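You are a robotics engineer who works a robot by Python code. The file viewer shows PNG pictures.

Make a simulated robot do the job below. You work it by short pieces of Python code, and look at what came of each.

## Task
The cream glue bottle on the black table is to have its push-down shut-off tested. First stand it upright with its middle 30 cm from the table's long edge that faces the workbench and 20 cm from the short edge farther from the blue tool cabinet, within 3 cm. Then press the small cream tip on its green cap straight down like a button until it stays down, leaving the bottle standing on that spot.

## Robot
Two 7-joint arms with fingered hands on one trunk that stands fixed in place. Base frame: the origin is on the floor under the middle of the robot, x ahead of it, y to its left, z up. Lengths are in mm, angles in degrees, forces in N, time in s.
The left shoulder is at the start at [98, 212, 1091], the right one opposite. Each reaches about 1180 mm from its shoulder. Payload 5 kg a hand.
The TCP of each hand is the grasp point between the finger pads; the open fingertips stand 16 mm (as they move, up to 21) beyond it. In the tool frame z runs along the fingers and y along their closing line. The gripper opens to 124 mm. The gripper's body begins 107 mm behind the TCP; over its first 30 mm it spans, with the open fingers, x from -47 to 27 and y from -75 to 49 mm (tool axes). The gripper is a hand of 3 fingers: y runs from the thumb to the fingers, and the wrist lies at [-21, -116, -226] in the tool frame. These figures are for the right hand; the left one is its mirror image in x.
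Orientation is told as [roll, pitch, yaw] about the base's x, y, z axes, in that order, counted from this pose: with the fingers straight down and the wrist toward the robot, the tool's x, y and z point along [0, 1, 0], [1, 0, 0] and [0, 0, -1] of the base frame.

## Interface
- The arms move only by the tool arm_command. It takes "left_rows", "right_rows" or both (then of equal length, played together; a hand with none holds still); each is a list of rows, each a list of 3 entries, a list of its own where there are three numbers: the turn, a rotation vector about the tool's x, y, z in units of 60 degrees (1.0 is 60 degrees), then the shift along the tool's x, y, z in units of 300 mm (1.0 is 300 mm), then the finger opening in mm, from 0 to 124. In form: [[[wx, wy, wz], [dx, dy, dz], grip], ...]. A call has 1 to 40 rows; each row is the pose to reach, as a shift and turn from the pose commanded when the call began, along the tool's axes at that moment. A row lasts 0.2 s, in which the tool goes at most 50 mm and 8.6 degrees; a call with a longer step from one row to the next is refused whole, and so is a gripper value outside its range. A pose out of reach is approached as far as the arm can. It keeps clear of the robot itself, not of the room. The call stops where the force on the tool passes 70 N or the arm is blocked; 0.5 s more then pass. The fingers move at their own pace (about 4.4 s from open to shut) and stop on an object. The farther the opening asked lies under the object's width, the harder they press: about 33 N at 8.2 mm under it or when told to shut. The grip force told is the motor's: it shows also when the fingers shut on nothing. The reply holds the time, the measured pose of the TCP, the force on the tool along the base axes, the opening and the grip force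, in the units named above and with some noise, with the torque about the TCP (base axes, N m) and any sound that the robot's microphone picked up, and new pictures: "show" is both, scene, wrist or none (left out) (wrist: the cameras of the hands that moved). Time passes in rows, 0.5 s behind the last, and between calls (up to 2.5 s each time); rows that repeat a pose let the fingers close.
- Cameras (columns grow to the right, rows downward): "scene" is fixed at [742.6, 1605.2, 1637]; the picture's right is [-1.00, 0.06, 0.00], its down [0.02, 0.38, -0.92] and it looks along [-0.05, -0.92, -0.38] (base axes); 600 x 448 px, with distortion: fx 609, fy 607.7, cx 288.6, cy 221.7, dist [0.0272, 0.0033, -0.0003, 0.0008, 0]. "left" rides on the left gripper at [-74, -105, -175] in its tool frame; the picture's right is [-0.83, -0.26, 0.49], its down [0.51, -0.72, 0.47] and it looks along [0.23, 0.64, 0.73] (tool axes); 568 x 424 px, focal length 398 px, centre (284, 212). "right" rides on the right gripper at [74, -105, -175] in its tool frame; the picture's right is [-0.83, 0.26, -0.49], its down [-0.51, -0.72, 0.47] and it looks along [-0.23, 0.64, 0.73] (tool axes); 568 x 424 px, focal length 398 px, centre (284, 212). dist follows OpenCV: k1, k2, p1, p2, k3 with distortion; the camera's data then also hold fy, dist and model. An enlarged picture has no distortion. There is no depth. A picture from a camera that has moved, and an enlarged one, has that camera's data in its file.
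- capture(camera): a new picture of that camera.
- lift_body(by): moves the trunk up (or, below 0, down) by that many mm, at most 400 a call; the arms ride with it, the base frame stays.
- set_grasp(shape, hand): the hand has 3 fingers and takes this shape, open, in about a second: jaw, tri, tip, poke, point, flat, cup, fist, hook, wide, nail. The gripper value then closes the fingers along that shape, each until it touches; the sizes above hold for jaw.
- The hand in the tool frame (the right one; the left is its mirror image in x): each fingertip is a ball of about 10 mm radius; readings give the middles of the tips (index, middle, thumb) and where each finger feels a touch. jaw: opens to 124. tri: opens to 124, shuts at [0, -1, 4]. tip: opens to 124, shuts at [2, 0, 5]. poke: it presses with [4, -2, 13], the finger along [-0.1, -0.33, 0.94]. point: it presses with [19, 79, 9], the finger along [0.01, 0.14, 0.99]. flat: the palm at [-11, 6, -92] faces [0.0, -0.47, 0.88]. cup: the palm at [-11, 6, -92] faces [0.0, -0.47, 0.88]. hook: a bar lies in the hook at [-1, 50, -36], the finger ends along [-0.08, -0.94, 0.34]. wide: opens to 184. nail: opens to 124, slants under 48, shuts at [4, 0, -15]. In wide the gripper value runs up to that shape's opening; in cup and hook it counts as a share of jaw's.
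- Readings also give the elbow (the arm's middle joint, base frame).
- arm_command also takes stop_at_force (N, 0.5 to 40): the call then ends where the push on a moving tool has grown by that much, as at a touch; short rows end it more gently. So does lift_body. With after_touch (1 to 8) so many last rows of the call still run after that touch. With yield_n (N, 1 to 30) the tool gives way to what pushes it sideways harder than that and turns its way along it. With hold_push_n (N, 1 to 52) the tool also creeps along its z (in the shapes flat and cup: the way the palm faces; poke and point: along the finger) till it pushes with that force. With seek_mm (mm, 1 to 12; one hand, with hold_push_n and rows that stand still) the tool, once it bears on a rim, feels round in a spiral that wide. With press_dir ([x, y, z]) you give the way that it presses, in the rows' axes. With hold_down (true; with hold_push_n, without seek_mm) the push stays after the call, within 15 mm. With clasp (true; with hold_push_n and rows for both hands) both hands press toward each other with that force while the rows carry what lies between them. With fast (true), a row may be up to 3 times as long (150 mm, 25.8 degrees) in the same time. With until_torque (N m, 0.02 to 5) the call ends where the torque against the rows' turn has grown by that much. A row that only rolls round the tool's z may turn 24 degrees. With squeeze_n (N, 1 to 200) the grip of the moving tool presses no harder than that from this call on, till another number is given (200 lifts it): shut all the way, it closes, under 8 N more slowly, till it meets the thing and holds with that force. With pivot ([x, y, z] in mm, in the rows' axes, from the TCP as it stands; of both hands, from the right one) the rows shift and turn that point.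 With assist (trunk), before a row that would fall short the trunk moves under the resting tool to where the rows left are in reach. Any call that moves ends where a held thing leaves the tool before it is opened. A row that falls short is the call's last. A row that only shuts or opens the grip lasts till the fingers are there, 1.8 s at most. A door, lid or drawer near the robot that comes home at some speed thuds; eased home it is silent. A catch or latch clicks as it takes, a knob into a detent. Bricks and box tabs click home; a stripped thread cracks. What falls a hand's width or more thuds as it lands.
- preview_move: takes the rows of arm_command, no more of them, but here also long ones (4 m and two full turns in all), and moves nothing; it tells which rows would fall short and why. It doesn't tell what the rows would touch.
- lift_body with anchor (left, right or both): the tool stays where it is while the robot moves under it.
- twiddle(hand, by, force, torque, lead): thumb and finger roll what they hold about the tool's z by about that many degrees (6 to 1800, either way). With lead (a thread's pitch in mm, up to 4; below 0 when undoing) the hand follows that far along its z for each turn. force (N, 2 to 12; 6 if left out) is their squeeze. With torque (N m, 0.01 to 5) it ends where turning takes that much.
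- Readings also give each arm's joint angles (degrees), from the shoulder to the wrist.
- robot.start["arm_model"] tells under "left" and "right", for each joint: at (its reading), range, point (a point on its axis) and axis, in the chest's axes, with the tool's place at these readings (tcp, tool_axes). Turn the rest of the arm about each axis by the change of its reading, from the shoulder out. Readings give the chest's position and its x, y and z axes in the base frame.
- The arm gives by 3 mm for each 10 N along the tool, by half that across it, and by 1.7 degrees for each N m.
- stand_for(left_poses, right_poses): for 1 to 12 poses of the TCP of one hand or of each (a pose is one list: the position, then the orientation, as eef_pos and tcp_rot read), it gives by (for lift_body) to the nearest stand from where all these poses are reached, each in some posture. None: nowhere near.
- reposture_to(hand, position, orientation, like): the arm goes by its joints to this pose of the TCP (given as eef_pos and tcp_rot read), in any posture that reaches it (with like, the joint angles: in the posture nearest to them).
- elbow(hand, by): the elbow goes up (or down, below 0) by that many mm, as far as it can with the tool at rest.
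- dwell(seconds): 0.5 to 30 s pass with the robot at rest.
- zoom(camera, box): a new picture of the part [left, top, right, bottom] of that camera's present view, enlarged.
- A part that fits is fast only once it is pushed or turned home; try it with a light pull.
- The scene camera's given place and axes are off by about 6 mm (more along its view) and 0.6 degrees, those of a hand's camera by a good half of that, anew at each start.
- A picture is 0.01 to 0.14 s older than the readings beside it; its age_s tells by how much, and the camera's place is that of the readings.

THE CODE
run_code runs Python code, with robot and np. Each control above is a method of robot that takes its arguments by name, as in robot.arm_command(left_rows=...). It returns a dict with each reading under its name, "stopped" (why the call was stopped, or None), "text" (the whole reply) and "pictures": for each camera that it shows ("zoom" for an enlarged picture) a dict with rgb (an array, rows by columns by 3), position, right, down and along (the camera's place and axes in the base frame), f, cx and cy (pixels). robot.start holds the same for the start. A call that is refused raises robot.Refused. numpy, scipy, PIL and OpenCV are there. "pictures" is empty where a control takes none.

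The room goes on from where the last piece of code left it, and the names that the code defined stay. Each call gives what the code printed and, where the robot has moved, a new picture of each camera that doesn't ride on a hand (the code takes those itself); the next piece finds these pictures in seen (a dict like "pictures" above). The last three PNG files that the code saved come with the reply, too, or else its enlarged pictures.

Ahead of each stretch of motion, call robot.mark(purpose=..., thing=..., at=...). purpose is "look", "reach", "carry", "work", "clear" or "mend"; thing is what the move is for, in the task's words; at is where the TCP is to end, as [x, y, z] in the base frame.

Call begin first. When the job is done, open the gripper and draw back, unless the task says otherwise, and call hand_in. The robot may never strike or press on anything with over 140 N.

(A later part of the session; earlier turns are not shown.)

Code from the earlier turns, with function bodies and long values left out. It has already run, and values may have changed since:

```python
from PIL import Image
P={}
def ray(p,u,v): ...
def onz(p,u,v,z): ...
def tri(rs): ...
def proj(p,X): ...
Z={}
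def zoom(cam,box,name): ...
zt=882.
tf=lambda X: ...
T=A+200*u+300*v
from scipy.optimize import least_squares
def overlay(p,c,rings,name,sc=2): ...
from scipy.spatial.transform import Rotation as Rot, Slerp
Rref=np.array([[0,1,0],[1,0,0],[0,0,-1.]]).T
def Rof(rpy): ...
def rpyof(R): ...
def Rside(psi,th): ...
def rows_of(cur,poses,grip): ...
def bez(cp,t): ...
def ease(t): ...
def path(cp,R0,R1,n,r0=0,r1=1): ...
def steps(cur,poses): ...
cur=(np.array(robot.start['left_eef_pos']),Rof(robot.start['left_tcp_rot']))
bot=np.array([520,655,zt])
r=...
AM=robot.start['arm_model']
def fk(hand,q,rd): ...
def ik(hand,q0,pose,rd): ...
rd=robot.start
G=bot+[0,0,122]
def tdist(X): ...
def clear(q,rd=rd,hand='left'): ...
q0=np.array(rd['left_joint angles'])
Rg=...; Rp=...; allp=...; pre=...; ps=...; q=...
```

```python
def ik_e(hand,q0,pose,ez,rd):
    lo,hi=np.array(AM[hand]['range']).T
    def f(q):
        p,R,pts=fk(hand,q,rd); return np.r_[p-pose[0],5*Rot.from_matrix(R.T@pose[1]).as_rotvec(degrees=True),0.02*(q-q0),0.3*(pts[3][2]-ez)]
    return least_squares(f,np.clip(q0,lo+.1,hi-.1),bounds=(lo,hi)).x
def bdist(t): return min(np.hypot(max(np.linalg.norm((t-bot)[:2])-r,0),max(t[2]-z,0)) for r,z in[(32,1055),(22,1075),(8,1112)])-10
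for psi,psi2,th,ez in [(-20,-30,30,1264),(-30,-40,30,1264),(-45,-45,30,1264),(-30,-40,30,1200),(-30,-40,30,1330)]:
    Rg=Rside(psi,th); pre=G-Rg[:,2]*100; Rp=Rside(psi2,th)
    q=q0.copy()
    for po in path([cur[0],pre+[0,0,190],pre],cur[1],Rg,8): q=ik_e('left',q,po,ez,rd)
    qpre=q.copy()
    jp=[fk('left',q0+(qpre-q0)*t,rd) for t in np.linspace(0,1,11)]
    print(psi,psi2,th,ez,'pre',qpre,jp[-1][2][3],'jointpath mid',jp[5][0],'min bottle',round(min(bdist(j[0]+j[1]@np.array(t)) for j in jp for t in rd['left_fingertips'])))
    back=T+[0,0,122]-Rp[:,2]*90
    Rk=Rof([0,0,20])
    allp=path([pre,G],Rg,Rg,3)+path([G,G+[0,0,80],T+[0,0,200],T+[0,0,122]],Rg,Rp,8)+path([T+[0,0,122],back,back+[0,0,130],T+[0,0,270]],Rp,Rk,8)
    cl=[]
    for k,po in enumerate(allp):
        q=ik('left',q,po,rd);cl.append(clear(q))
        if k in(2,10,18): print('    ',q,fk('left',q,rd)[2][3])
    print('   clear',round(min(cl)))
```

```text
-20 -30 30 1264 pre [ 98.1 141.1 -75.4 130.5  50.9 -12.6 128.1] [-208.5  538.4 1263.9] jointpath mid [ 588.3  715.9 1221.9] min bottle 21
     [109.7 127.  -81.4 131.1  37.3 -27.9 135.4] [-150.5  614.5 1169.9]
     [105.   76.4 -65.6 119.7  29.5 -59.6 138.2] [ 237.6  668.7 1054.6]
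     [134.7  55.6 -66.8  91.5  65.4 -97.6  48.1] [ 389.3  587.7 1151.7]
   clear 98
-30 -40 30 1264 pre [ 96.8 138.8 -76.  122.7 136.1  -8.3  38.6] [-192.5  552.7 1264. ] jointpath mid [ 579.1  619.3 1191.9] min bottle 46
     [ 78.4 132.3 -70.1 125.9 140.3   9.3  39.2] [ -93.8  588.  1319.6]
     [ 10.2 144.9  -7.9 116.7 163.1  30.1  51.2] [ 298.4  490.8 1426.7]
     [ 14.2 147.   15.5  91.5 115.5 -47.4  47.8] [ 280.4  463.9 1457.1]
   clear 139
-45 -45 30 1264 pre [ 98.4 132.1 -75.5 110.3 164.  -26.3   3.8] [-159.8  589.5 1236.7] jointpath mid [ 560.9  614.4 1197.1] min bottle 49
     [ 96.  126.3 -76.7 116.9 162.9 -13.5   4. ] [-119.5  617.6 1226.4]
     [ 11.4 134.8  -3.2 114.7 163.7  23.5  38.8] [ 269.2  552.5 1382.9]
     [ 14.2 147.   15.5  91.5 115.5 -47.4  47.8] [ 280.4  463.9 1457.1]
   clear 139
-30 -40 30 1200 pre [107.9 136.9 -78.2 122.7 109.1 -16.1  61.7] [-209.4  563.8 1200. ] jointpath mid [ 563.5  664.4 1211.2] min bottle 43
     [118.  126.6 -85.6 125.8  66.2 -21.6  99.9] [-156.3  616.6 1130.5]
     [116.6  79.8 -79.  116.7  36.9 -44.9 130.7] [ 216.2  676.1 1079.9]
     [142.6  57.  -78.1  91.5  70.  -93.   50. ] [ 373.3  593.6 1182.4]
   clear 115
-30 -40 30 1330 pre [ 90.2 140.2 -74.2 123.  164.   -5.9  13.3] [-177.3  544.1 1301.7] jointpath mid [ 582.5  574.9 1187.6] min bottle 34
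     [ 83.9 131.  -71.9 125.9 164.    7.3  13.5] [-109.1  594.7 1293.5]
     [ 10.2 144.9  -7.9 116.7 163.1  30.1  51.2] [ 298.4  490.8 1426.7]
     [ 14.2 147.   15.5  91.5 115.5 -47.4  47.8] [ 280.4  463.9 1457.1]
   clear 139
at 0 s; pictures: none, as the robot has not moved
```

```python
robot.mark(purpose='reach',thing='cream glue bottle',at=G.tolist())
r=robot.lift_body(by=220,anchor='both'); print(r['text']); rd=r
cur=(np.array(r['left_eef_pos']),Rof(r['left_tcp_rot']))
q0=np.array(rd['left_joint angles'])
for psi,psi2,th in [(0,-15,30),(-12,-25,30),(-25,-35,30),(-45,-45,30),(-25,-35,20)]:
    Rg=Rside(psi,th); pre=G-Rg[:,2]*100; Rp=Rside(psi2,th)
    ps=path([cur[0],pre+[0,0,190],pre],cur[1],Rg,12)
    allp=ps+path([pre,G],Rg,Rg,3)+path([G,G+[0,0,80],T+[0,0,200],T+[0,0,122]],Rg,Rp,8)
    q=q0.copy();cl=[];out=[]
    for k,po in enumerate(allp):
        q=ik('left',q,po,rd);cl.append(clear(q,rd))
        if k in(11,14,22): out.append((q.copy(),fk('left',q,rd)[2][3]))
    print(psi,psi2,th,'clear',round(min(cl)),robot.preview_move(left_rows=rows_of(cur,allp,124))['text'].split('\n')[0])
    for o_ in out: print('   ',*o_)
```

```text
time: 3.9
left_eef_pos: [577.7, 633.5, 1296.6]
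left_tcp_rot: [0.0, 0.0, 0.0]
left_contact_force: [0.0, 0.0, 0.5]
left_wrist_torque: [-0.05, 0.03, 0.0]
left_grip_width: 123.7
left_grasp_force: 0.0
left_shape: jaw
left_fingertips: [[-9.6, 70.7, 3.1], [16.0, 70.3, 5.2], [-0.2, -72.3, 1.7]]
left_joint angles: [41.3, 80.2, 14.6, 101.2, 80.5, -90.8, 8.6]
left_elbow: [109.6, 682.3, 1255.3]
right_eef_pos: [500.7, 91.7, 1336.0]
right_tcp_rot: [0.0, 0.2, 0.0]
right_contact_force: [0.5, -0.2, 0.0]
right_wrist_torque: [-0.02, -0.03, -0.01]
right_grip_width: 123.7
right_grasp_force: 0.0
right_shape: jaw
right_fingertips: [[8.3, 71.0, 4.4], [-15.7, 72.1, 5.2], [-0.2, -72.0, 1.7]]
right_joint angles: [135.7, 22.9, -79.3, 122.9, -95.2, 100.7, -81.5]
right_elbow: [456.0, -368.5, 1514.2]
trunk travel left (down, up): [-500.0, 63.0]
chest position: [31.5, -0.4, 1316.9]
chest axes: [[0.9406, 0.0, -0.3395], [0.0, 1.0, 0.0001], [0.3395, -0.0001, 0.9406]]
0 -15 30 clear 98 every row is in reach
    [ 24.1   1.   63.1 136.9  19.2 -76.7  53.9] [102.1 252.1 834.9]
    [ 28.5  -2.2  55.9 127.7  10.5 -66.9  53.1] [142.6 223.  839.4]
    [ 43.9 -13.5  28.3 108.2 -14.6 -56.   59.7] [270.7 116.1 894.7]
-12 -25 30 clear 83 every row is in reach
    [ 24.2   7.   68.2 130.4  35.4 -80.8  44.7] [ 99.1 302.5 841.6]
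    [ 28.    2.2  59.8 124.4  26.4 -71.8  42.9] [136.  260.7 840.7]
    [ 43.8  -9.4  29.9 107.6   0.2 -59.8  49.5] [271.8 151.2 888.8]
-25 -35 30 clear 66 every row is in reach
    [ 23.9  14.   70.6 121.4  49.5 -85.1  36.3] [ 94.6 359.8 856.1]
    [ 27.    8.   62.1 118.9  41.3 -77.4  34.5] [125.1 309.2 846.4]
    [ 43.6  -3.8  30.1 105.4  13.7 -63.9  42.5] [271.3 197.7 884.5]
-45 -45 30 clear 45 every row is in reach
    [ 23.7  25.2  68.9 104.9  66.6 -91.2  24.3] [ 91.2 445.7 893.5]
    [ 25.2  17.8  61.7 107.8  60.6 -85.2  23.7] [109.  387.8 867.9]
    [ 43.1   3.3  28.4 101.7  27.  -66.9  37.9] [267.1 256.  884.5]
-25 -35 20 clear 52 every row is in reach
    [ 26.3   9.3  75.3 118.1  56.8 -81.4  32. ] [111.5 323.  847.5]
    [ 30.3   3.7  67.2 116.6  48.6 -74.8  30.1] [150.5 275.4 845.3]
    [ 45.2 -10.3  38.5 104.2  22.5 -58.6  33.4] [279.  147.9 893.2]
at 4 s; pictures: scene
```

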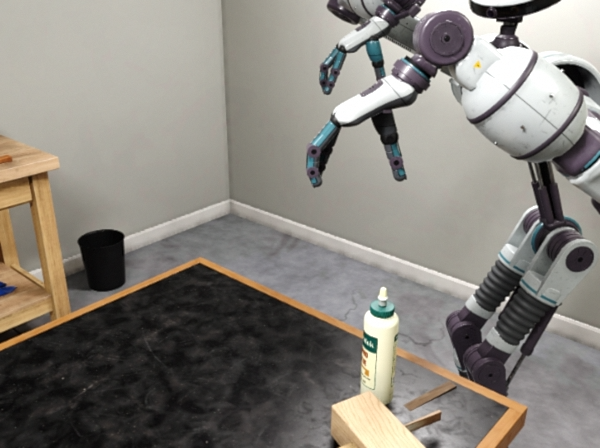

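```python
Rg=Rside(-20,30); pre=G-Rg[:,2]*100
ps=path([cur[0],pre+[0,0,190],pre],cur[1],Rg,18); print(steps(cur,ps),min(bdist(p+R@np.array(t)) for p,R in ps for t in rd['left_fingertips']))
def brief(r):
    print('stopped:',r['stopped']); print('\n'.join(l for l in r['text'].split('\n') if not l.startswith(('right_','chest axes'))))
def go(ps,grip,**kw):
    global cur,rd
    r=robot.arm_command(left_rows=rows_of(cur,ps,grip),**kw); rd=r; brief(r)
    cur=ps[-1] if not r['stopped'] else (np.array(r['left_eef_pos']),Rof(r['left_tcp_rot']))
    return r
def save(p,name,sc=2): Image.fromarray(p['rgb']).resize((p['rgb'].shape[1]*sc,p['rgb'].shape[0]*sc),Image.LANCZOS).save(name)
print(robot.preview_move(left_rows=rows_of(cur,ps,124))['text'])
robot.mark(purpose='reach',thing='cream glue bottle',at=G.tolist())
r=go(ps,124,show='wrist')
P['l1']=r['pictures']['left']
overlay(P['l1'],bot,[(31.5,882),(31.5,1004),(31.5,1040),(22,1073),(4,1108)],'l1.png')
```

```text
(np.float64(24.1335717160161), np.float64(7.4381562502022005)) 64.0679099576206
every row is in reach
left fingertips at the last pose, as now bent (base frame): [[470.0, 748.0, 1060.0], [459.0, 752.0, 1037.0], [415.0, 616.0, 1053.0]]
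stopped: None
time: 7.8
left_eef_pos: [438.2, 685.7, 1053.2]
left_tcp_rot: [-60.0, 0.1, 70.2]
left_contact_force: [0.4, 0.4, -0.5]
left_wrist_torque: [-0.01, 0.01, 0.03]
left_grip_width: 123.8
left_grasp_force: 0.0
left_shape: jaw
left_fingertips: [[-9.6, 70.7, 3.1], [16.0, 70.3, 5.2], [-0.2, -72.3, 1.7]]
left_joint angles: [20.3, 12.1, 68.4, 125.0, 45.4, -80.4, 41.9]
left_elbow: [68.6, 344.6, 852.9]
left joints allow a turn about the tool's z of: [220.0, -110.0]
trunk travel left (down, up): [-500.0, 63.0]
chest position: [29.6, -0.5, 1320.0]
at 8 s; pictures: scene, l1.png
```

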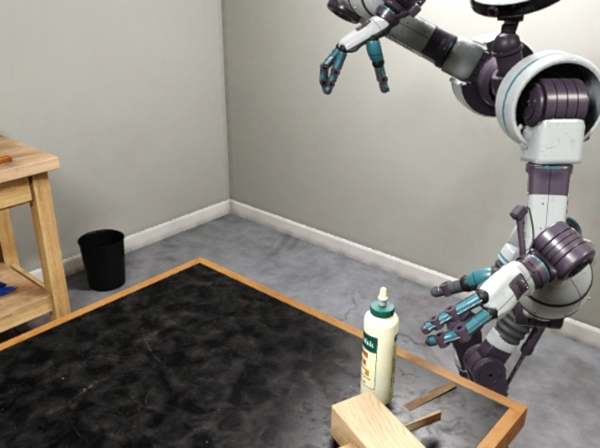

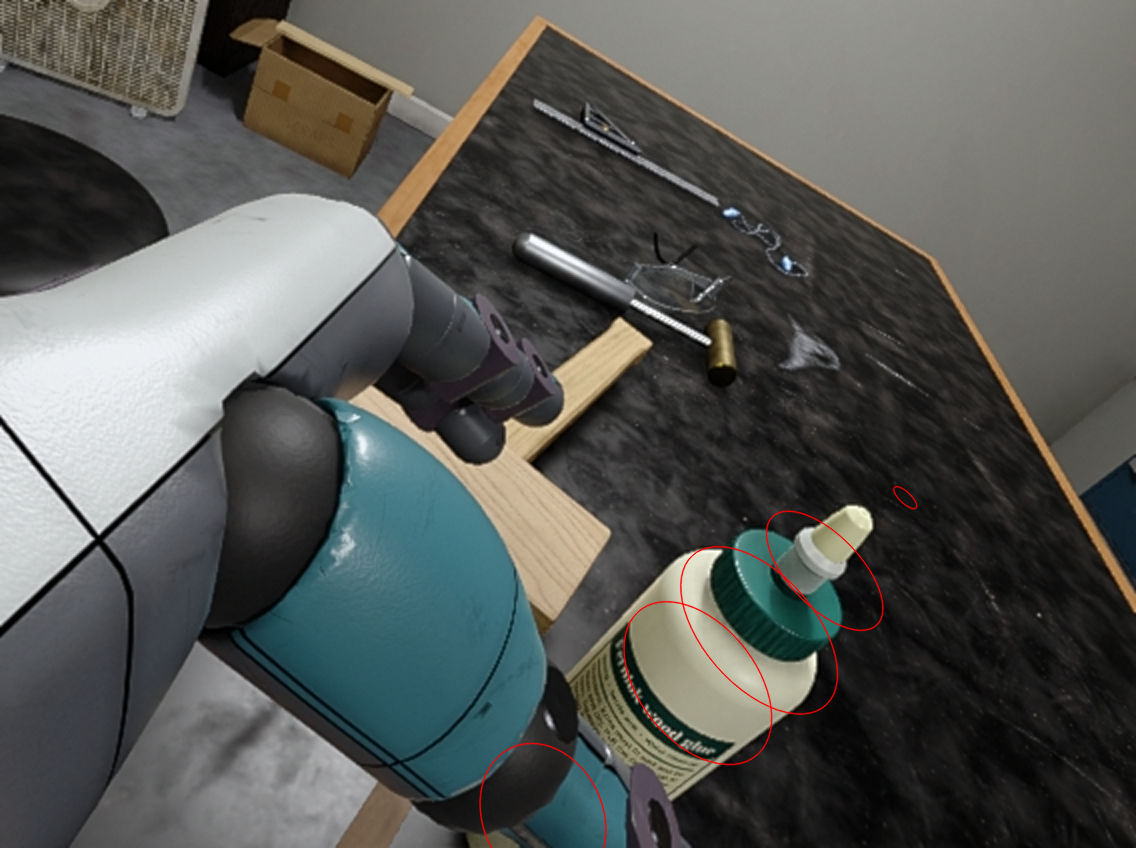

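```python
zoom('left',[330,240,460,370],'l1b')
zoom('scene',[405,265,505,355],'s1f')
for t in rd['left_fingertips']: print(proj(Z['s1f'],np.array(rd['left_eef_pos'])+Rof(rd['left_tcp_rot'])@np.array(t)))
zoom('scene',[305,40,405,105],'s1r')
for t in r.get('right_fingertips',robot.start['right_fingertips']): print(proj(Z['s1r'],np.array(r.get('right_eef_pos',[500.7,91.7,1336]))+Rof([0,.2,0])@np.array(t)))
for t in rd['left_fingertips']: print(2*proj(P['l1'],np.array(rd['left_eef_pos'])+Rof(rd['left_tcp_rot'])@np.array(t)))
```

```text
l1b (424, 568, 3) {'position': array([ 294. ,  624.2, 1205.4]), 'right': array([ 0.7, -0.5,  0.5]), 'down': array([-0.1, -0.7, -0.7]), 'along': array([ 0.7,  0.4, -0.6]), 'f': 1297.9, 'cx': -78.0, 'cy': -91.3, 'age_s': 0.043}
s1f (447, 600, 3) {'position': array([ 742.6, 1605.2, 1637. ]), 'right': array([-1. ,  0.1,  0. ]), 'down': array([ 0. ,  0.4, -0.9]), 'along': array([-0.1, -0.9, -0.4]), 'f': 3021.1, 'cx': -522.5, 'cy': -214.5, 'age_s': 0.024}
[135.  372.3]
[162.1 434.5]
[183.1 188.4]
s1r (447, 600, 3) {'position': array([ 742.6, 1605.2, 1637. ]), 'right': array([-1. ,  0.1,  0. ]), 'down': array([ 0. ,  0.4, -0.9]), 'along': array([-0.1, -0.9, -0.4]), 'f': 3661.9, 'cx': -98.2, 'cy': 1120.1, 'age_s': 0.024}
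[100.6 395.7]
[ 91.7 386.2]
[439.4 379.9]
[529.2 390.2]
[470.3 433.8]
[645.8 876.9]
at 8 s; pictures: l1b.png, s1f.png, s1r.png
```

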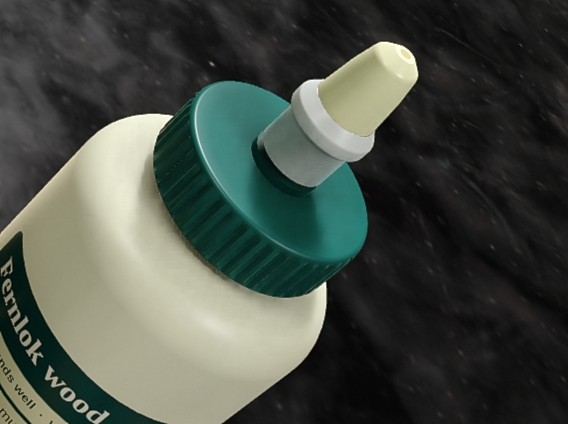

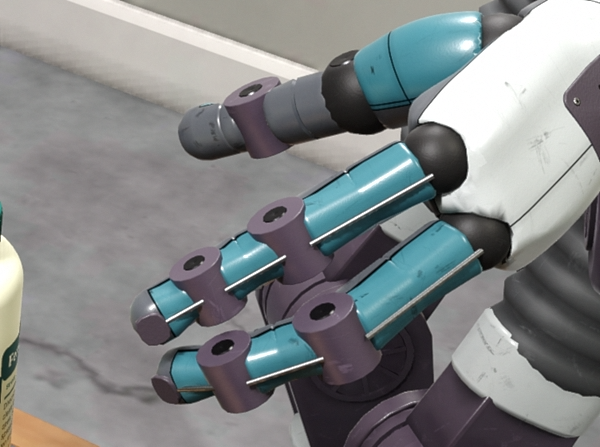

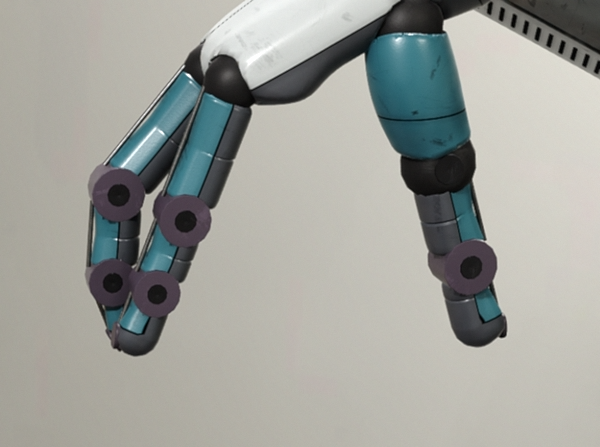

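```python
zoom('left',[230,0,330,75],'l1d')
zoom('left',[420,95,520,170],'l1c')
zoom('right',[270,160,380,245],'r1f')
```

```text
l1d (424, 568, 3) {'position': array([ 294. ,  624.2, 1205.4]), 'right': array([ 0.7, -0.5,  0.5]), 'down': array([-0.1, -0.7, -0.7]), 'along': array([ 0.7,  0.4, -0.6]), 'f': 2249.6, 'cx': 306.6, 'cy': 1198.5, 'age_s': 0.043}
l1c (424, 568, 3) {'position': array([ 294. ,  624.2, 1205.4]), 'right': array([ 0.7, -0.5,  0.5]), 'down': array([-0.1, -0.7, -0.7]), 'along': array([ 0.7,  0.4, -0.6]), 'f': 2249.6, 'cx': -767.5, 'cy': 661.4, 'age_s': 0.043}
r1f (424, 568, 3) {'position': array([ 394. ,  164.9, 1510.9]), 'right': array([ 0.3, -0.8,  0.5]), 'down': array([-0.7, -0.5, -0.5]), 'along': array([ 0.6, -0.2, -0.7]), 'f': 1985.0, 'cx': 79.5, 'cy': 259.4, 'age_s': 0.05}
at 8 s; pictures: l1d.png, l1c.png, r1f.png
```

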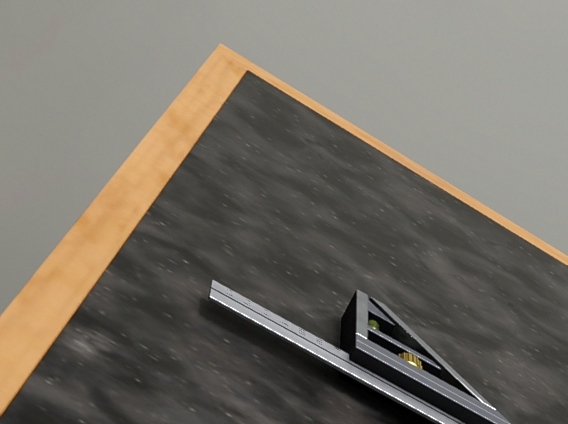

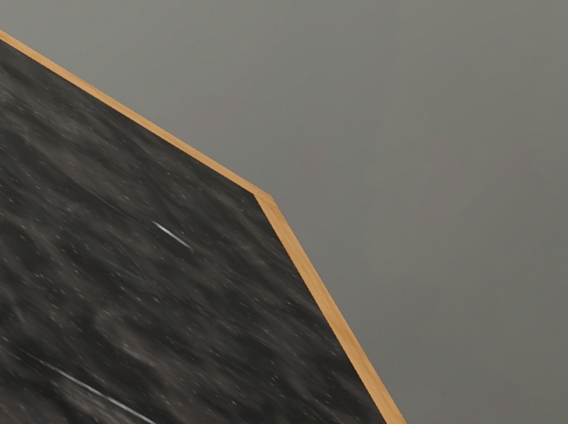

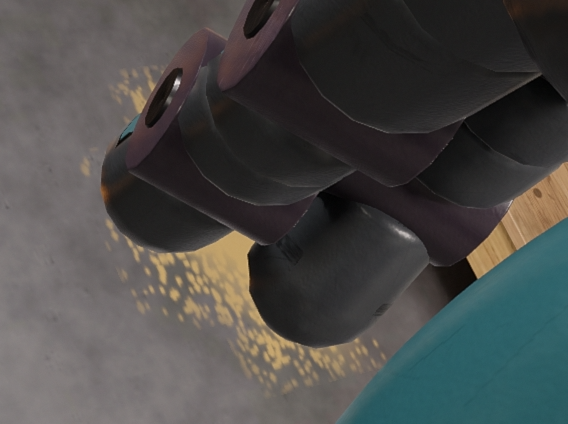

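```python
CI={'s':0,'l':6,'r':12}
def corr(p,c,x):
    d=x[CI[c]:CI[c]+6]; M=np.array([p['right'],p['down'],p['along']]).T
    M2=M@Rot.from_rotvec(d[3:],degrees=True).as_matrix()
    q=dict(p); q.update(position=np.array(p['position'])+M@d[:3],right=M2[:,0],down=M2[:,1],along=M2[:,2]); return q
def model(x):
    ax,ay,z,an,L,W,bx,by,cz,tz,cr=x[18:29]
    uu=np.array([np.cos(np.radians(an)),np.sin(np.radians(an)),0]);vv=np.array([-uu[1],uu[0],0]);a=np.array([ax,ay,z])
    return dict(A=a,B=a+W*vv,C=a+L*uu,D=a+L*uu+W*vv,cap=np.array([bx,by,cz]),tip=np.array([bx,by,tz]),cr=cr,u=uu,v=vv,T=a+200*uu+300*vv,m1=x[29:32])
pl=np.array(rd['left_eef_pos']);Rl=Rof(rd['left_tcp_rot']);ft=[pl+Rl@np.array(t) for t in rd['left_fingertips']]
fr=[np.array([500.7,91.7,1336])+Rof([0,.2,0])@np.array(t) for t in robot.start['right_fingertips']]
pts=[('s',Z['sc'],'A',(303,220),1),('r',Z['rc'],'A',(287,230),1),('s',Z['sd'],'B',(345,222),1),('l',Z['lc'],'C',(287,194),3),('l',Z['l1c'],'C',(273,197),3),('l',Z['l1d'],'D',(220,43),3),
 ('s',Z['st'],'cap',(273,256),.7),('s',Z['st'],'tip',(286,74),.7),('l',Z['l1b'],'tip',(404,53),.7),('l',Z['l1b'],'cap',(283,165),1.5),
 ('s',Z['sb'],'m1',(114,416),1.5),('l',Z['lb'],'m1',(48,318),1.5),('l',P['l1'],'m1',(305,266),1.5),
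 ('s',Z['s1f'],ft[0],(160,314),2),('s',Z['s1f'],ft[1],(185,375),2),('s',Z['s1f'],ft[2],(205,132),2),('s',Z['s1r'],fr[0],(138,331),2),('s',Z['s1r'],fr[2],(474,321),2),
 ('l',P['l1'],ft[0],(265.5,198),1.5),('l',P['l1'],ft[1],(235.5,215),1.5),('r',Z['r1f'],fr[0],(178,176),2),('r',Z['r1f'],fr[1],(324,272),2)]
lines=[('s',Z['sc'],'AC',(0,351),1),('s',Z['sc'],'AB',(599,365),1),('s',Z['sd'],'AB',(0,62),1),('s',P['scene'],'AC',(0,343.5),2),('r',P['right'],'AC',(157,0),2),('r',P['right'],'AB',(0,253.5),2),
 ('l',P['left'],'AC',(567,33.5),2),('l',P['left'],'BD',(69,370),2),('l',P['left'],'BD',(129,423),2),('l',P['l1'],'AC',(567,297),2),('l',P['l1'],'BD',(188.5,107),2)]
circ=[('l',Z['lb'],q_,1) for q_ in [(232,420),(250,403),(270,394),(292,391),(315,394),(335,404),(350,417)]]+[('s',Z['st'],q_,.7) for q_ in[(152,252),(394,266),(270,322),(230,196)]]+[('l',Z['l1b'],q_,.7) for q_ in[(226,82),(275,93),(367,218),(340,266),(194,120),(250,221)]]
def res(x):
    m=model(x); o=[]
    for c,sp,sa in[('s',[6,6,10],.7),('l',[3.5]*3,.35),('r',[3.5]*3,.35)]:
        d=x[CI[c]:CI[c]+6]; o+=list(d[:3]/sp)+list(d[3:]/sa)
    for c,p,X,uv,s in pts:
        q=corr(p,c,x); X=m[X] if isinstance(X,str) else X; dep=(X-q['position'])@q['along']; o+=list((proj(q,X)-uv)*dep/q['f']/s)
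    for c,p,e,uv,s in lines:
        oo,d=ray(corr(p,c,x),*uv); n=np.cross(d,m[e[1]]-m[e[0]]); o.append((m[e[0]]-oo)@n/np.linalg.norm(n)/s)
    for c,p,uv,s in circ:
        o.append((np.linalg.norm(onz(corr(p,c,x),*uv,m['cap'][2])-m['cap'])-m['cr'])/s)
    return np.array(o)
x0=np.r_[np.zeros(18),894,44,870,45,1550,940,520,660,1060,1095,22,618,752,930]
s=least_squares(res,x0); X_=s.x; m=model(X_)
print(X_[:18].reshape(3,6),X_[18:]); print(s.fun); print(m); print(np.sqrt(np.diag(np.linalg.inv(s.jac.T@s.jac)))[18:])
rings=[(31,m['A'][2]),(31,m['A'][2]+122),(31,m['cap'][2]-35),(m['cr'],m['cap'][2]),(3,m['tip'][2])]
overlay(corr(P['l1'],'l',X_),m['cap'],rings,'l1.png');overlay(corr(Z['sb'],'s',X_),m['cap'],rings,'ov.png')
```

```text
[[-1.6  8.3  2.9 -0.7 -0.4 -0.2]
 [-1.7 -1.5  2.9 -0.2 -0.   0.3]
 [-0.3 -0.1  0.2 -0.  -0.1 -0.4]] [ 916.7   38.7  849.7   45.1 1606.4  944.5  526.6  662.  1052.9 1090.5
   21.8  626.1  762.2  915.6]
[-0.3  1.4  0.3 -0.9 -0.6 -0.2 -0.5 -0.4  0.8 -0.5 -0.   0.8 -0.1 -0.
  0.1 -0.1 -0.2 -1.1 -0.9  0.9  0.3 -0.1 -0.3  0.2  0.6 -0.2 -0.5 -0.1
  0.8 -0.1 -0.2  0.2 -0.3  0.6  0.9  0.2 -0.3  0.2  0.2  0.3  0.   0.1
  0.4 -0.   0.   0.4  0.4  0.6  0.7  0.5 -0.8  0.5  0.3 -0.6  0.6 -0.8
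  0.7  1.4 -0.   0.1 -0.1 -0.2 -0.6 -2.6  0.8 -0.4 -0.5 -0.1  0.4 -0.4
 -1.  -0.3  0.4  0.1 -0.1 -0.3 -0.2  0.1 -0.  -0.3  0.1  0.2  1.3  0.6
 -0.7  0.4 -0.6  1.1 -0.9 -0.9]
{'A': array([916.7,  38.7, 849.7]), 'B': array([247.8, 705.6, 849.7]), 'C': array([2050.9, 1176.2,  849.7]), 'D': array([1382.1, 1843.2,  849.7]), 'cap': array([ 526.6,  662. , 1052.9]), 'tip': array([ 526.6,  662. , 1090.5]), 'cr': np.float64(21.779970683198645), 'u': array([0.7, 0.7, 0. ]), 'v': array([-0.7,  0.7,  0. ]), 'T': array([845.4, 392.1, 849.7]), 'm1': array([626.1, 762.2, 915.6])}
[2.4 3.1 2.1 0.1 9.6 3.7 0.7 0.7 0.8 0.9 0.2 1.3 1.3 1.7]
at 8 s; pictures: l1.png, ov.png
```

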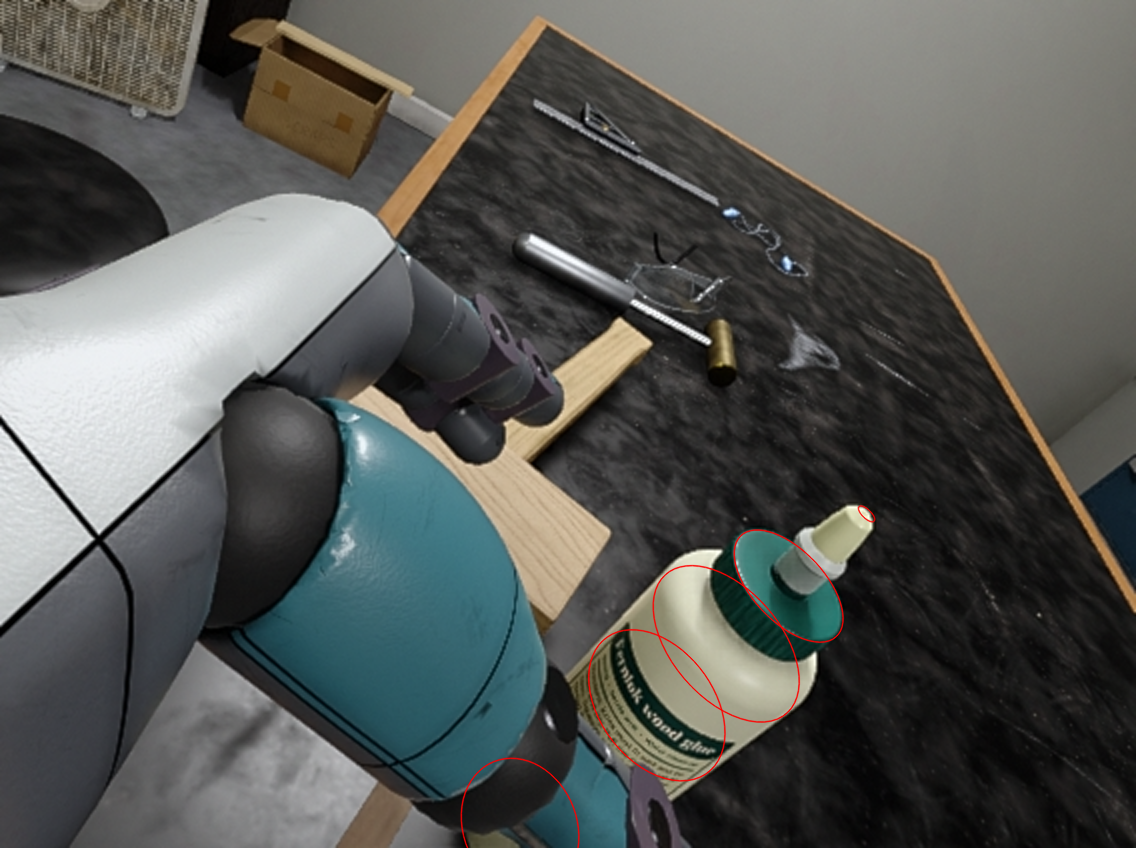

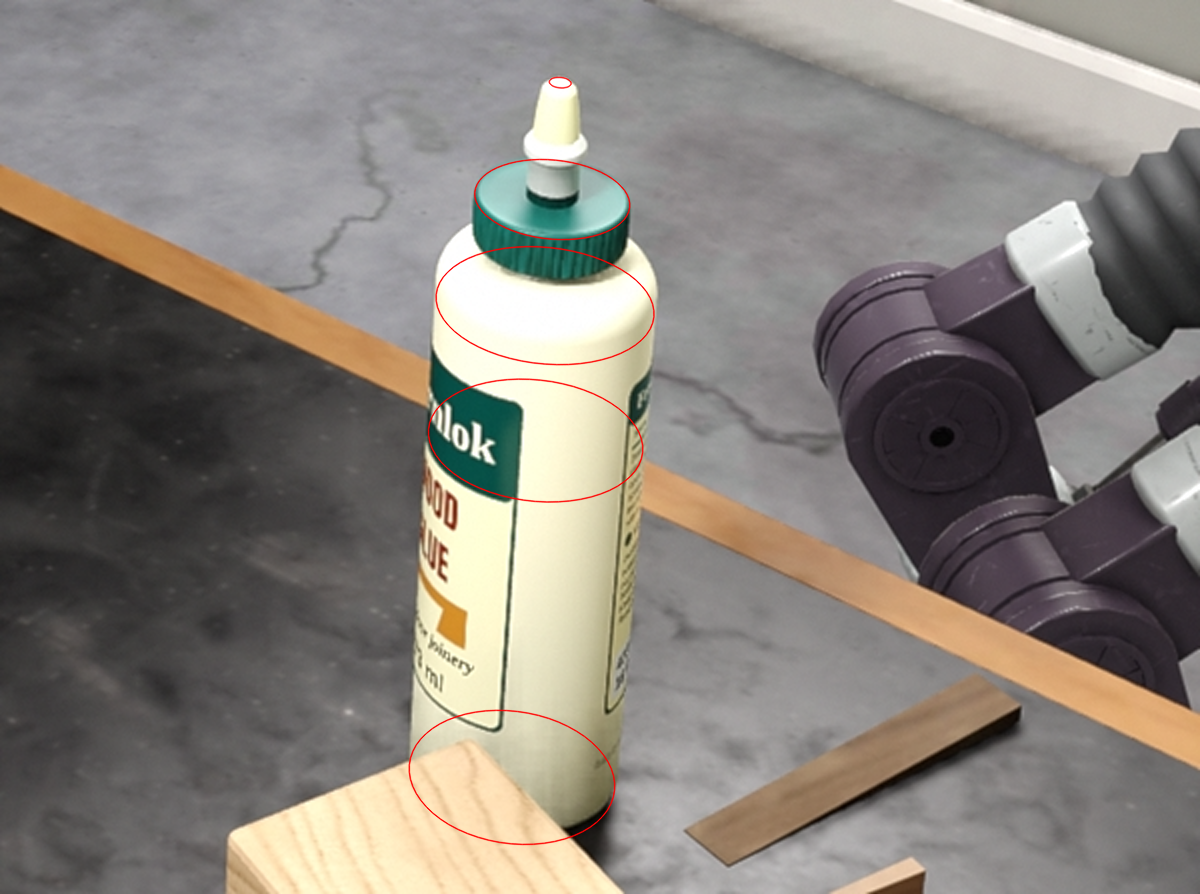

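```python
A=m['A'];u=m['u'];v=m['v'];zt=A[2];T=m['T'];bot=np.r_[m['cap'][:2],zt]
zoom('left',[220,260,440,424],'l1w'); save(Z['l1w'],'l1w.png')
zoom('scene',[345,305,420,360],'sw'); save(Z['sw'],'sw.png')
```

```text
l1w (424, 568, 3) {'position': array([ 294. ,  624.2, 1205.4]), 'right': array([ 0.7, -0.5,  0.5]), 'down': array([-0.1, -0.7, -0.7]), 'along': array([ 0.7,  0.4, -0.6]), 'f': 1027.4, 'cx': 165.2, 'cy': -123.3, 'age_s': 0.043}
sw (447, 600, 3) {'position': array([ 742.6, 1605.2, 1637. ]), 'right': array([-1. ,  0.1,  0. ]), 'down': array([ 0. ,  0.4, -0.9]), 'along': array([-0.1, -0.9, -0.4]), 'f': 4887.9, 'cx': -452.1, 'cy': -666.5, 'age_s': 0.024}
at 8 s; pictures: l1w.png, sw.png
```

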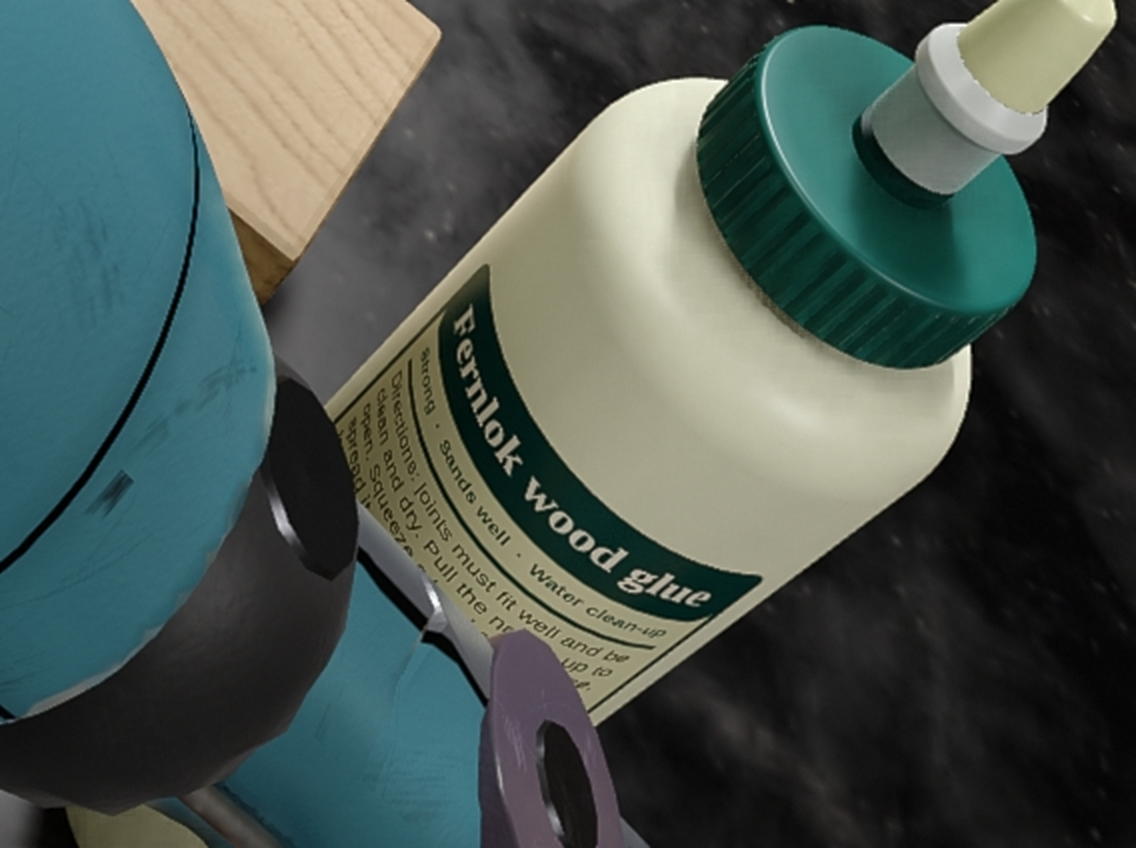

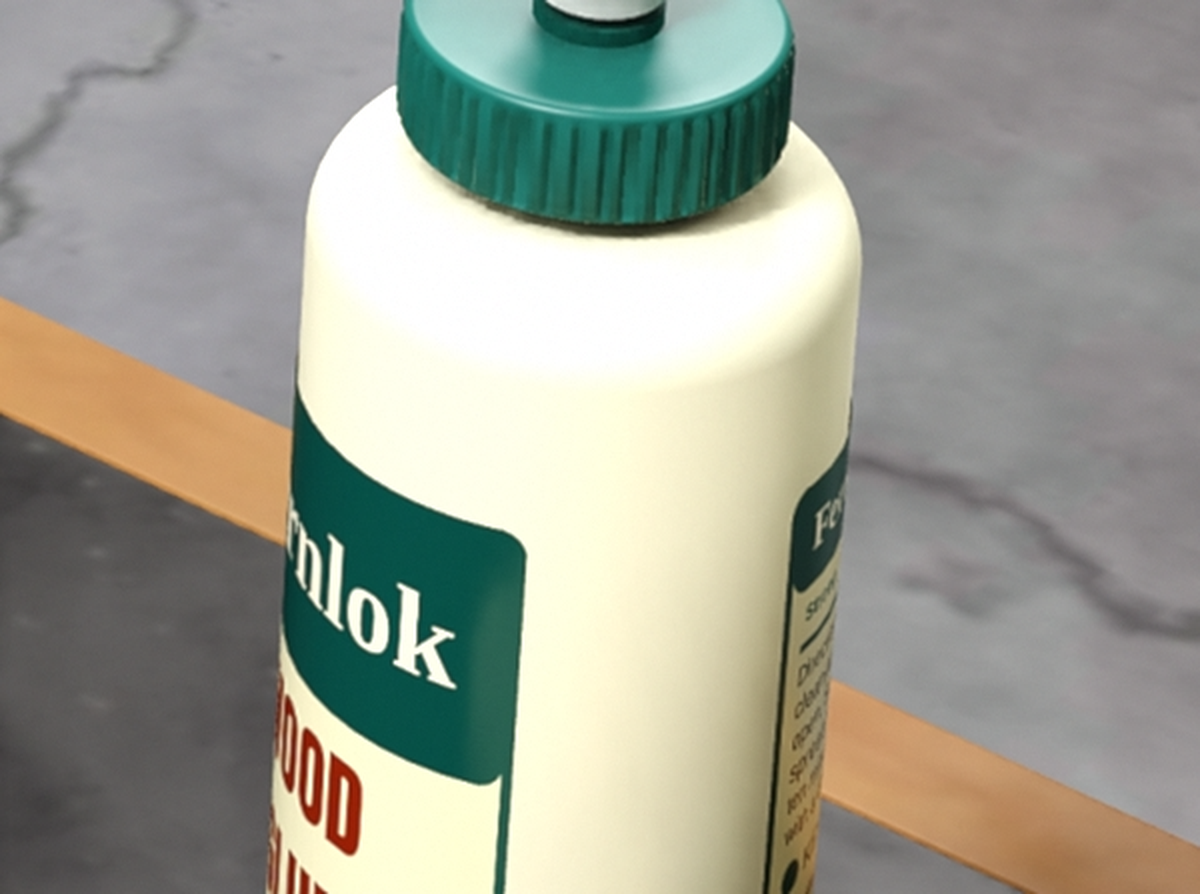

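```python
pl_=corr(Z['l1w'],'l',X_);ps_=corr(Z['sw'],'s',X_)
K,e=tri([ray(pl_,489/2,260/2),ray(ps_,795/2,497/2)]);print(K-bot,e)
tr=[onz(pl_,a/2,b/2,K[2])-bot for a,b in[(489,260),(491,310),(505,365),(535,425),(580,483),(630,527),(690,560),(735,573),(768,573)]]
tr+=[onz(ps_,a/2,b/2,K[2])-bot for a,b in[(528,535),(470,523),(400,494),(340,450),(300,398),(795,497),(848,440)]]
print(np.array(tr)[:,:2])
sil=[]
for p,uv in[(pl_,(450/2,272/2)),(pl_,(540/2,175/2)),(pl_,(700/2,645/2)),(pl_,(860/2,527/2)),(ps_,(300/2,320/2)),(ps_,(857/2,340/2)),(ps_,(272/2,780/2)),(ps_,(822/2,780/2)),(corr(Z['lb'],'l',X_),(430,402))]:
    o,d=ray(p,*uv); n=np.array([-d[1],d[0]]);n/=np.linalg.norm(n); h=(o-bot)[:2]@n; sil.append((n*np.sign(h),abs(h))); print(round(np.degrees(np.arctan2(*sil[-1][0][::-1]))),round(abs(h),1))
def f(a):
    cx,cy,an,ra,rb,nn=a; Rm=np.array([[np.cos(an),np.sin(an)],[-np.sin(an),np.cos(an)]]); o=[]
    for t in tr:
        w=Rm@(t[:2]-[cx,cy]); o.append(30*((abs(w[0]/ra)**nn+abs(w[1]/rb)**nn)**(1/nn)-1))
    qq=nn/(nn-1)
    for n,h in sil:
        w=Rm@n; o.append(2*((abs(w[0]*ra)**qq+abs(w[1]*rb)**qq)**(1/qq)+n@[cx,cy]-h))
    return o
s2=least_squares(f,[0,0,0,28,38,2.2]);print(s2.x,np.degrees(s2.x[2]),s2.fun)
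```

```text
[-21.3  23.4 154.1] [np.float64(0.30777813030410944), np.float64(0.3077781303039542)]
[[-21.6  23.6]
 [-26.8  17.1]
 [-30.5   9.7]
 [-32.    1.1]
 [-31.   -7.9]
 [-27.9 -15.6]
 [-22.1 -22.9]
 [-16.5 -27.2]
 [-11.2 -29.4]
 [ 10.3  29. ]
 [ 16.4  26.3]
 [ 23.3  20.2]
 [ 28.5  11.1]
 [ 31.3   0.3]
 [-21.1  23. ]
 [-29.6  12. ]]
106 31.4
106 31.6
-89 31.3
-89 31.4
-11 31.2
165 31.7
-11 31.4
165 31.9
-43 31.1
[-0.4 -0.1 -0.1 31.6 31.3  2. ] -7.251317072402789 [ 0.3  0.1  0.1  0.1  0.1  0.2  0.1  0.2 -0.1 -0.4 -0.1 -0.2 -0.5  0.2
 -0.4  0.  -0.  -0.4  0.2 -0.1  0.   0.4 -0.4  0.   0.1]
at 8 s; pictures: none, as the robot has not moved
```

```python
G=bot+[-.3,0,130]
robot.mark(purpose='reach',thing='cream glue bottle',at=G.tolist())
ps=path([cur[0],G-Rg[:,2]*55,G],Rg,Rg,8)
gr=[124,124,120,116,112,106,100,94]
r=go(ps+[ps[-1]],gr+[0],squeeze_n=16,show='wrist')
save(r['pictures']['left'],'l2.png')
zoom('scene',[330,275,480,415],'s2')
```

```text
stopped: None
time: 12.2
left_eef_pos: [526.7, 660.5, 978.8]
left_tcp_rot: [-59.9, 0.0, 70.1]
left_contact_force: [0.7, -0.3, 0.8]
left_wrist_torque: [0.0, 0.03, 0.02]
left_grip_width: 56.8
left_grasp_force: 16.2
left_shape: jaw
left_fingertips: [[-8.0, 37.4, 4.6], [15.0, 40.1, 5.3], [0.8, -38.8, 3.7]]
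left_touch: [[-7.3, 30.7, 4.3], [13.8, 31.6, 6.4], [0.3, -29.7, 3.7]]
left_joint angles: [24.0, 6.3, 59.5, 118.2, 37.0, -70.1, 37.8]
left_elbow: [104.6, 295.7, 845.2]
left joints allow a turn about the tool's z of: [210.0, -60.0]
trunk travel left (down, up): [-500.0, 63.0]
chest position: [29.8, -0.6, 1320.2]
s2 (447, 600, 3) {'position': array([ 742.6, 1605.2, 1637. ]), 'right': array([-1. ,  0.1,  0. ]), 'down': array([ 0. ,  0.4, -0.9]), 'along': array([-0.1, -0.9, -0.4]), 'f': 1945.3, 'cx': -70.5, 'cy': -170.3, 'age_s': 0.036}
at 12 s; pictures: scene, l2.png, s2.png
```

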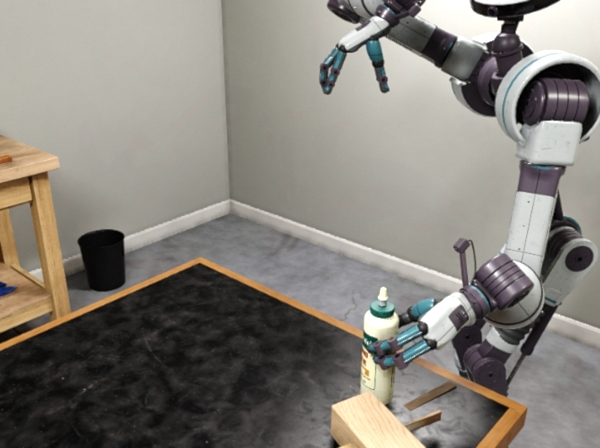

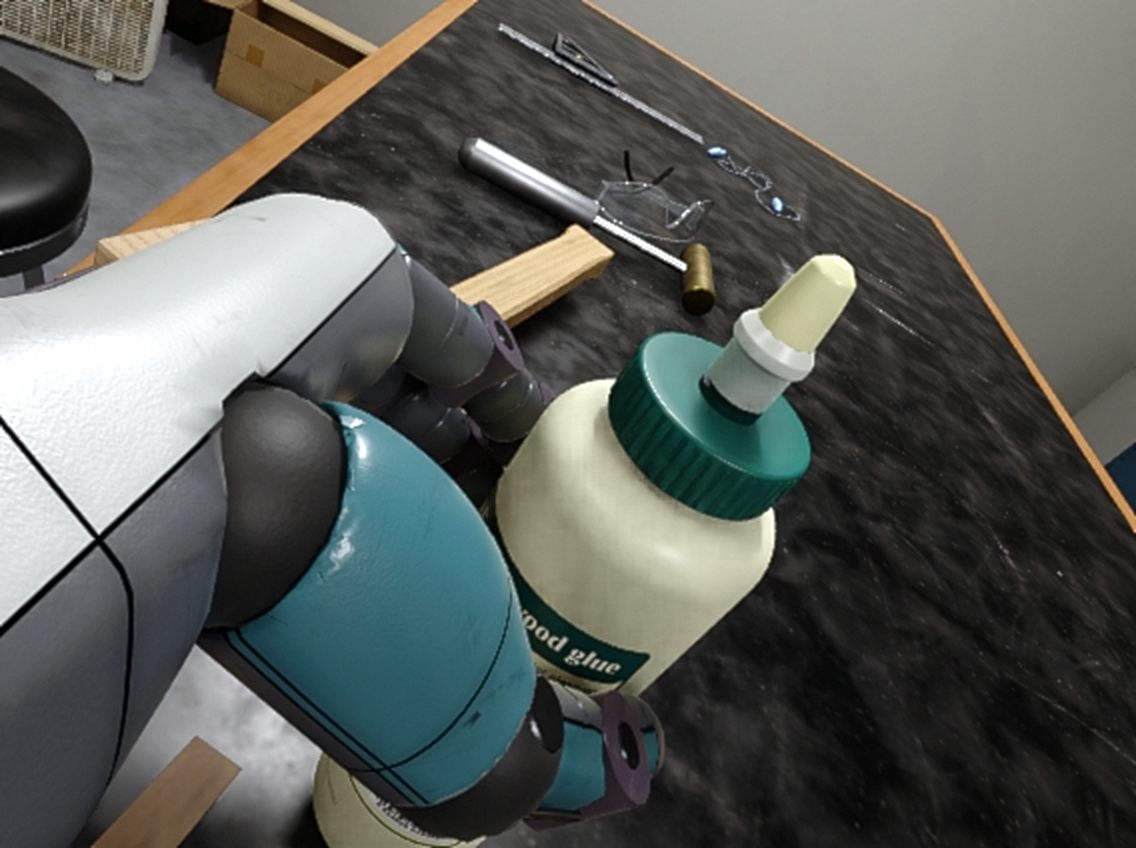

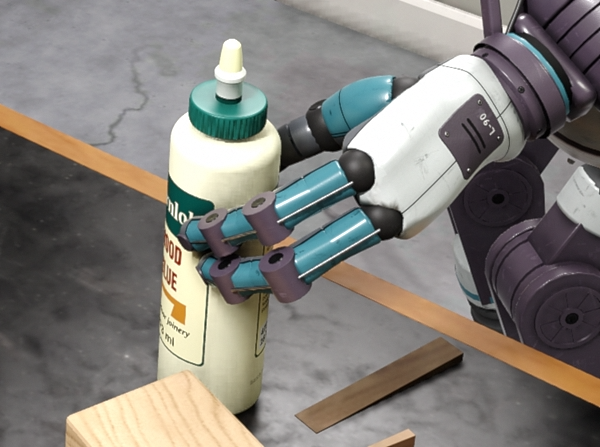

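```python
rd2=rd;P['l2']=r['pictures']['left']
zoom('left',[290,115,450,265],'l2b')
for psi2 in [-30,-20,-10]:
    Rp=Rside(psi2,30); E=T+[0,0,130+12]
    ps=path([G,G+[0,0,75],E+[0,0,65],E],Rg,Rp,22,0.15,0.9)
    q=np.array(rd['left_joint angles']);cl=[]
    for po in ps: q=ik('left',q,po,rd);cl.append(clear(q,rd))
    print(psi2,round(min(cl)),q,fk('left',q,rd)[2][3],steps(cur,ps),robot.preview_move(left_rows=rows_of(cur,ps,0))['text'].split('\n')[0])
print(proj(corr(Z['l2b'],'l',X_),m['tip']))
```

```text
l2b (424, 568, 3) {'position': array([ 381.7,  601.1, 1131.5]), 'right': array([ 0.7, -0.5,  0.5]), 'down': array([-0.1, -0.7, -0.7]), 'along': array([ 0.7,  0.4, -0.6]), 'f': 1124.8, 'cx': 40.9, 'cy': 274.2, 'age_s': 0.022}
-30 97 [ 43.9  -6.   28.8 102.5   6.4 -58.5  46.9] [275.  178.2 891.7] (np.float64(42.39814055536016), np.float64(0.9079444583576797)) every row is in reach
-20 108 [ 44.9 -12.2  29.6 103.9  -8.2 -54.4  54.2] [279.2 127.3 901.2] (np.float64(42.39814055536016), np.float64(0.0)) every row is in reach
-10 108 [ 46.9 -18.6  31.3 103.6 -24.  -50.   62.7] [287.3  76.5 919.7] (np.float64(42.39814055536016), np.float64(0.9079444583576795)) every row is in reach
[433.   37.8]
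at 12 s; pictures: scene, l2b.png
```

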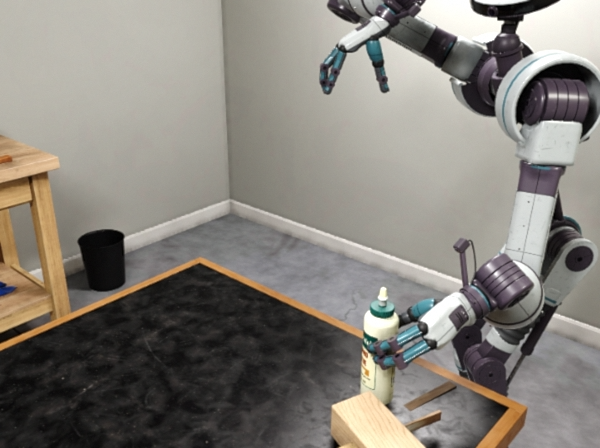

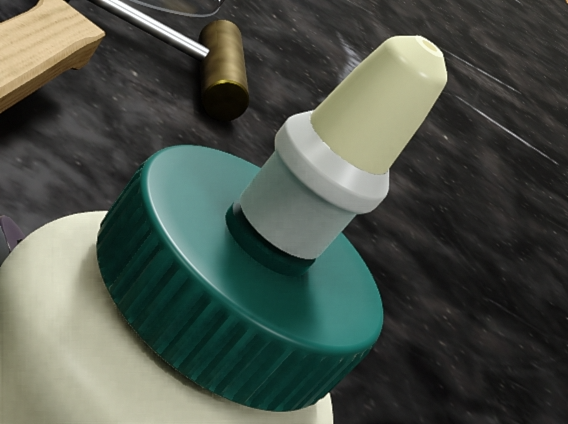

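```python
Rp=Rside(-30,30); E=T+[0,0,130+12]
ps=path([G,G+[0,0,75],E+[0,0,65],E],Rg,Rp,22,0.15,0.9)
robot.mark(purpose='carry',thing='cream glue bottle',at=(T+[0,0,130]).tolist())
r=go(ps,0,show='wrist'); P['l3']=r['pictures']['left']
zoom('left',[290,115,450,265],'l3b')
P['r3']=robot.capture(camera='right')['pictures']['right']
overlay(corr(P['r3'],'r',X_),T,[(31.5,zt),(31.5,zt+11),(22,zt+203+11)],'r3.png')
zoom('scene',[160,200,320,350],'s3')
overlay(corr(Z['s3'],'s',X_),T,[(31.5,zt),(31.5,zt+11),(22,zt+203+11)],'s3.png')
```

```text
stopped: None
time: 16.9
left_eef_pos: [845.4, 390.5, 991.6]
left_tcp_rot: [-60.2, -0.2, 60.2]
left_contact_force: [0.4, -0.3, -5.1]
left_wrist_torque: [0.01, -0.01, -0.01]
left_grip_width: 55.8
left_grasp_force: 15.9
left_shape: jaw
left_fingertips: [[-8.0, 37.4, 4.6], [15.9, 38.7, 5.3], [0.8, -38.8, 3.7]]
left_touch: [[-8.6, 31.1, 3.9], [14.7, 32.0, 7.0], [0.4, -31.9, 4.3]]
left_joint angles: [36.8, 13.7, 10.3, 102.8, 7.9, -55.3, 74.1]
left_elbow: [218.7, 332.1, 881.4]
left joints allow a turn about the tool's z of: [340.0, -210.0]
trunk travel left (down, up): [-500.0, 63.0]
chest position: [30.3, -0.2, 1320.6]
l3b (424, 568, 3) {'position': array([ 693.2,  356.2, 1141.8]), 'right': array([ 0.6, -0.6,  0.5]), 'down': array([-0.2, -0.7, -0.7]), 'along': array([ 0.8,  0.3, -0.6]), 'f': 1124.8, 'cx': 40.9, 'cy': 274.2, 'age_s': 0.035}
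s3 (447, 600, 3) {'position': array([ 742.6, 1605.2, 1637. ]), 'right': array([-1. ,  0.1,  0. ]), 'down': array([ 0. ,  0.4, -0.9]), 'along': array([-0.1, -0.9, -0.4]), 'f': 1812.0, 'cx': 444.4, 'cy': 64.6, 'age_s': 0.049}
at 17 s; pictures: scene, l3b.png, r3.png, s3.png
```

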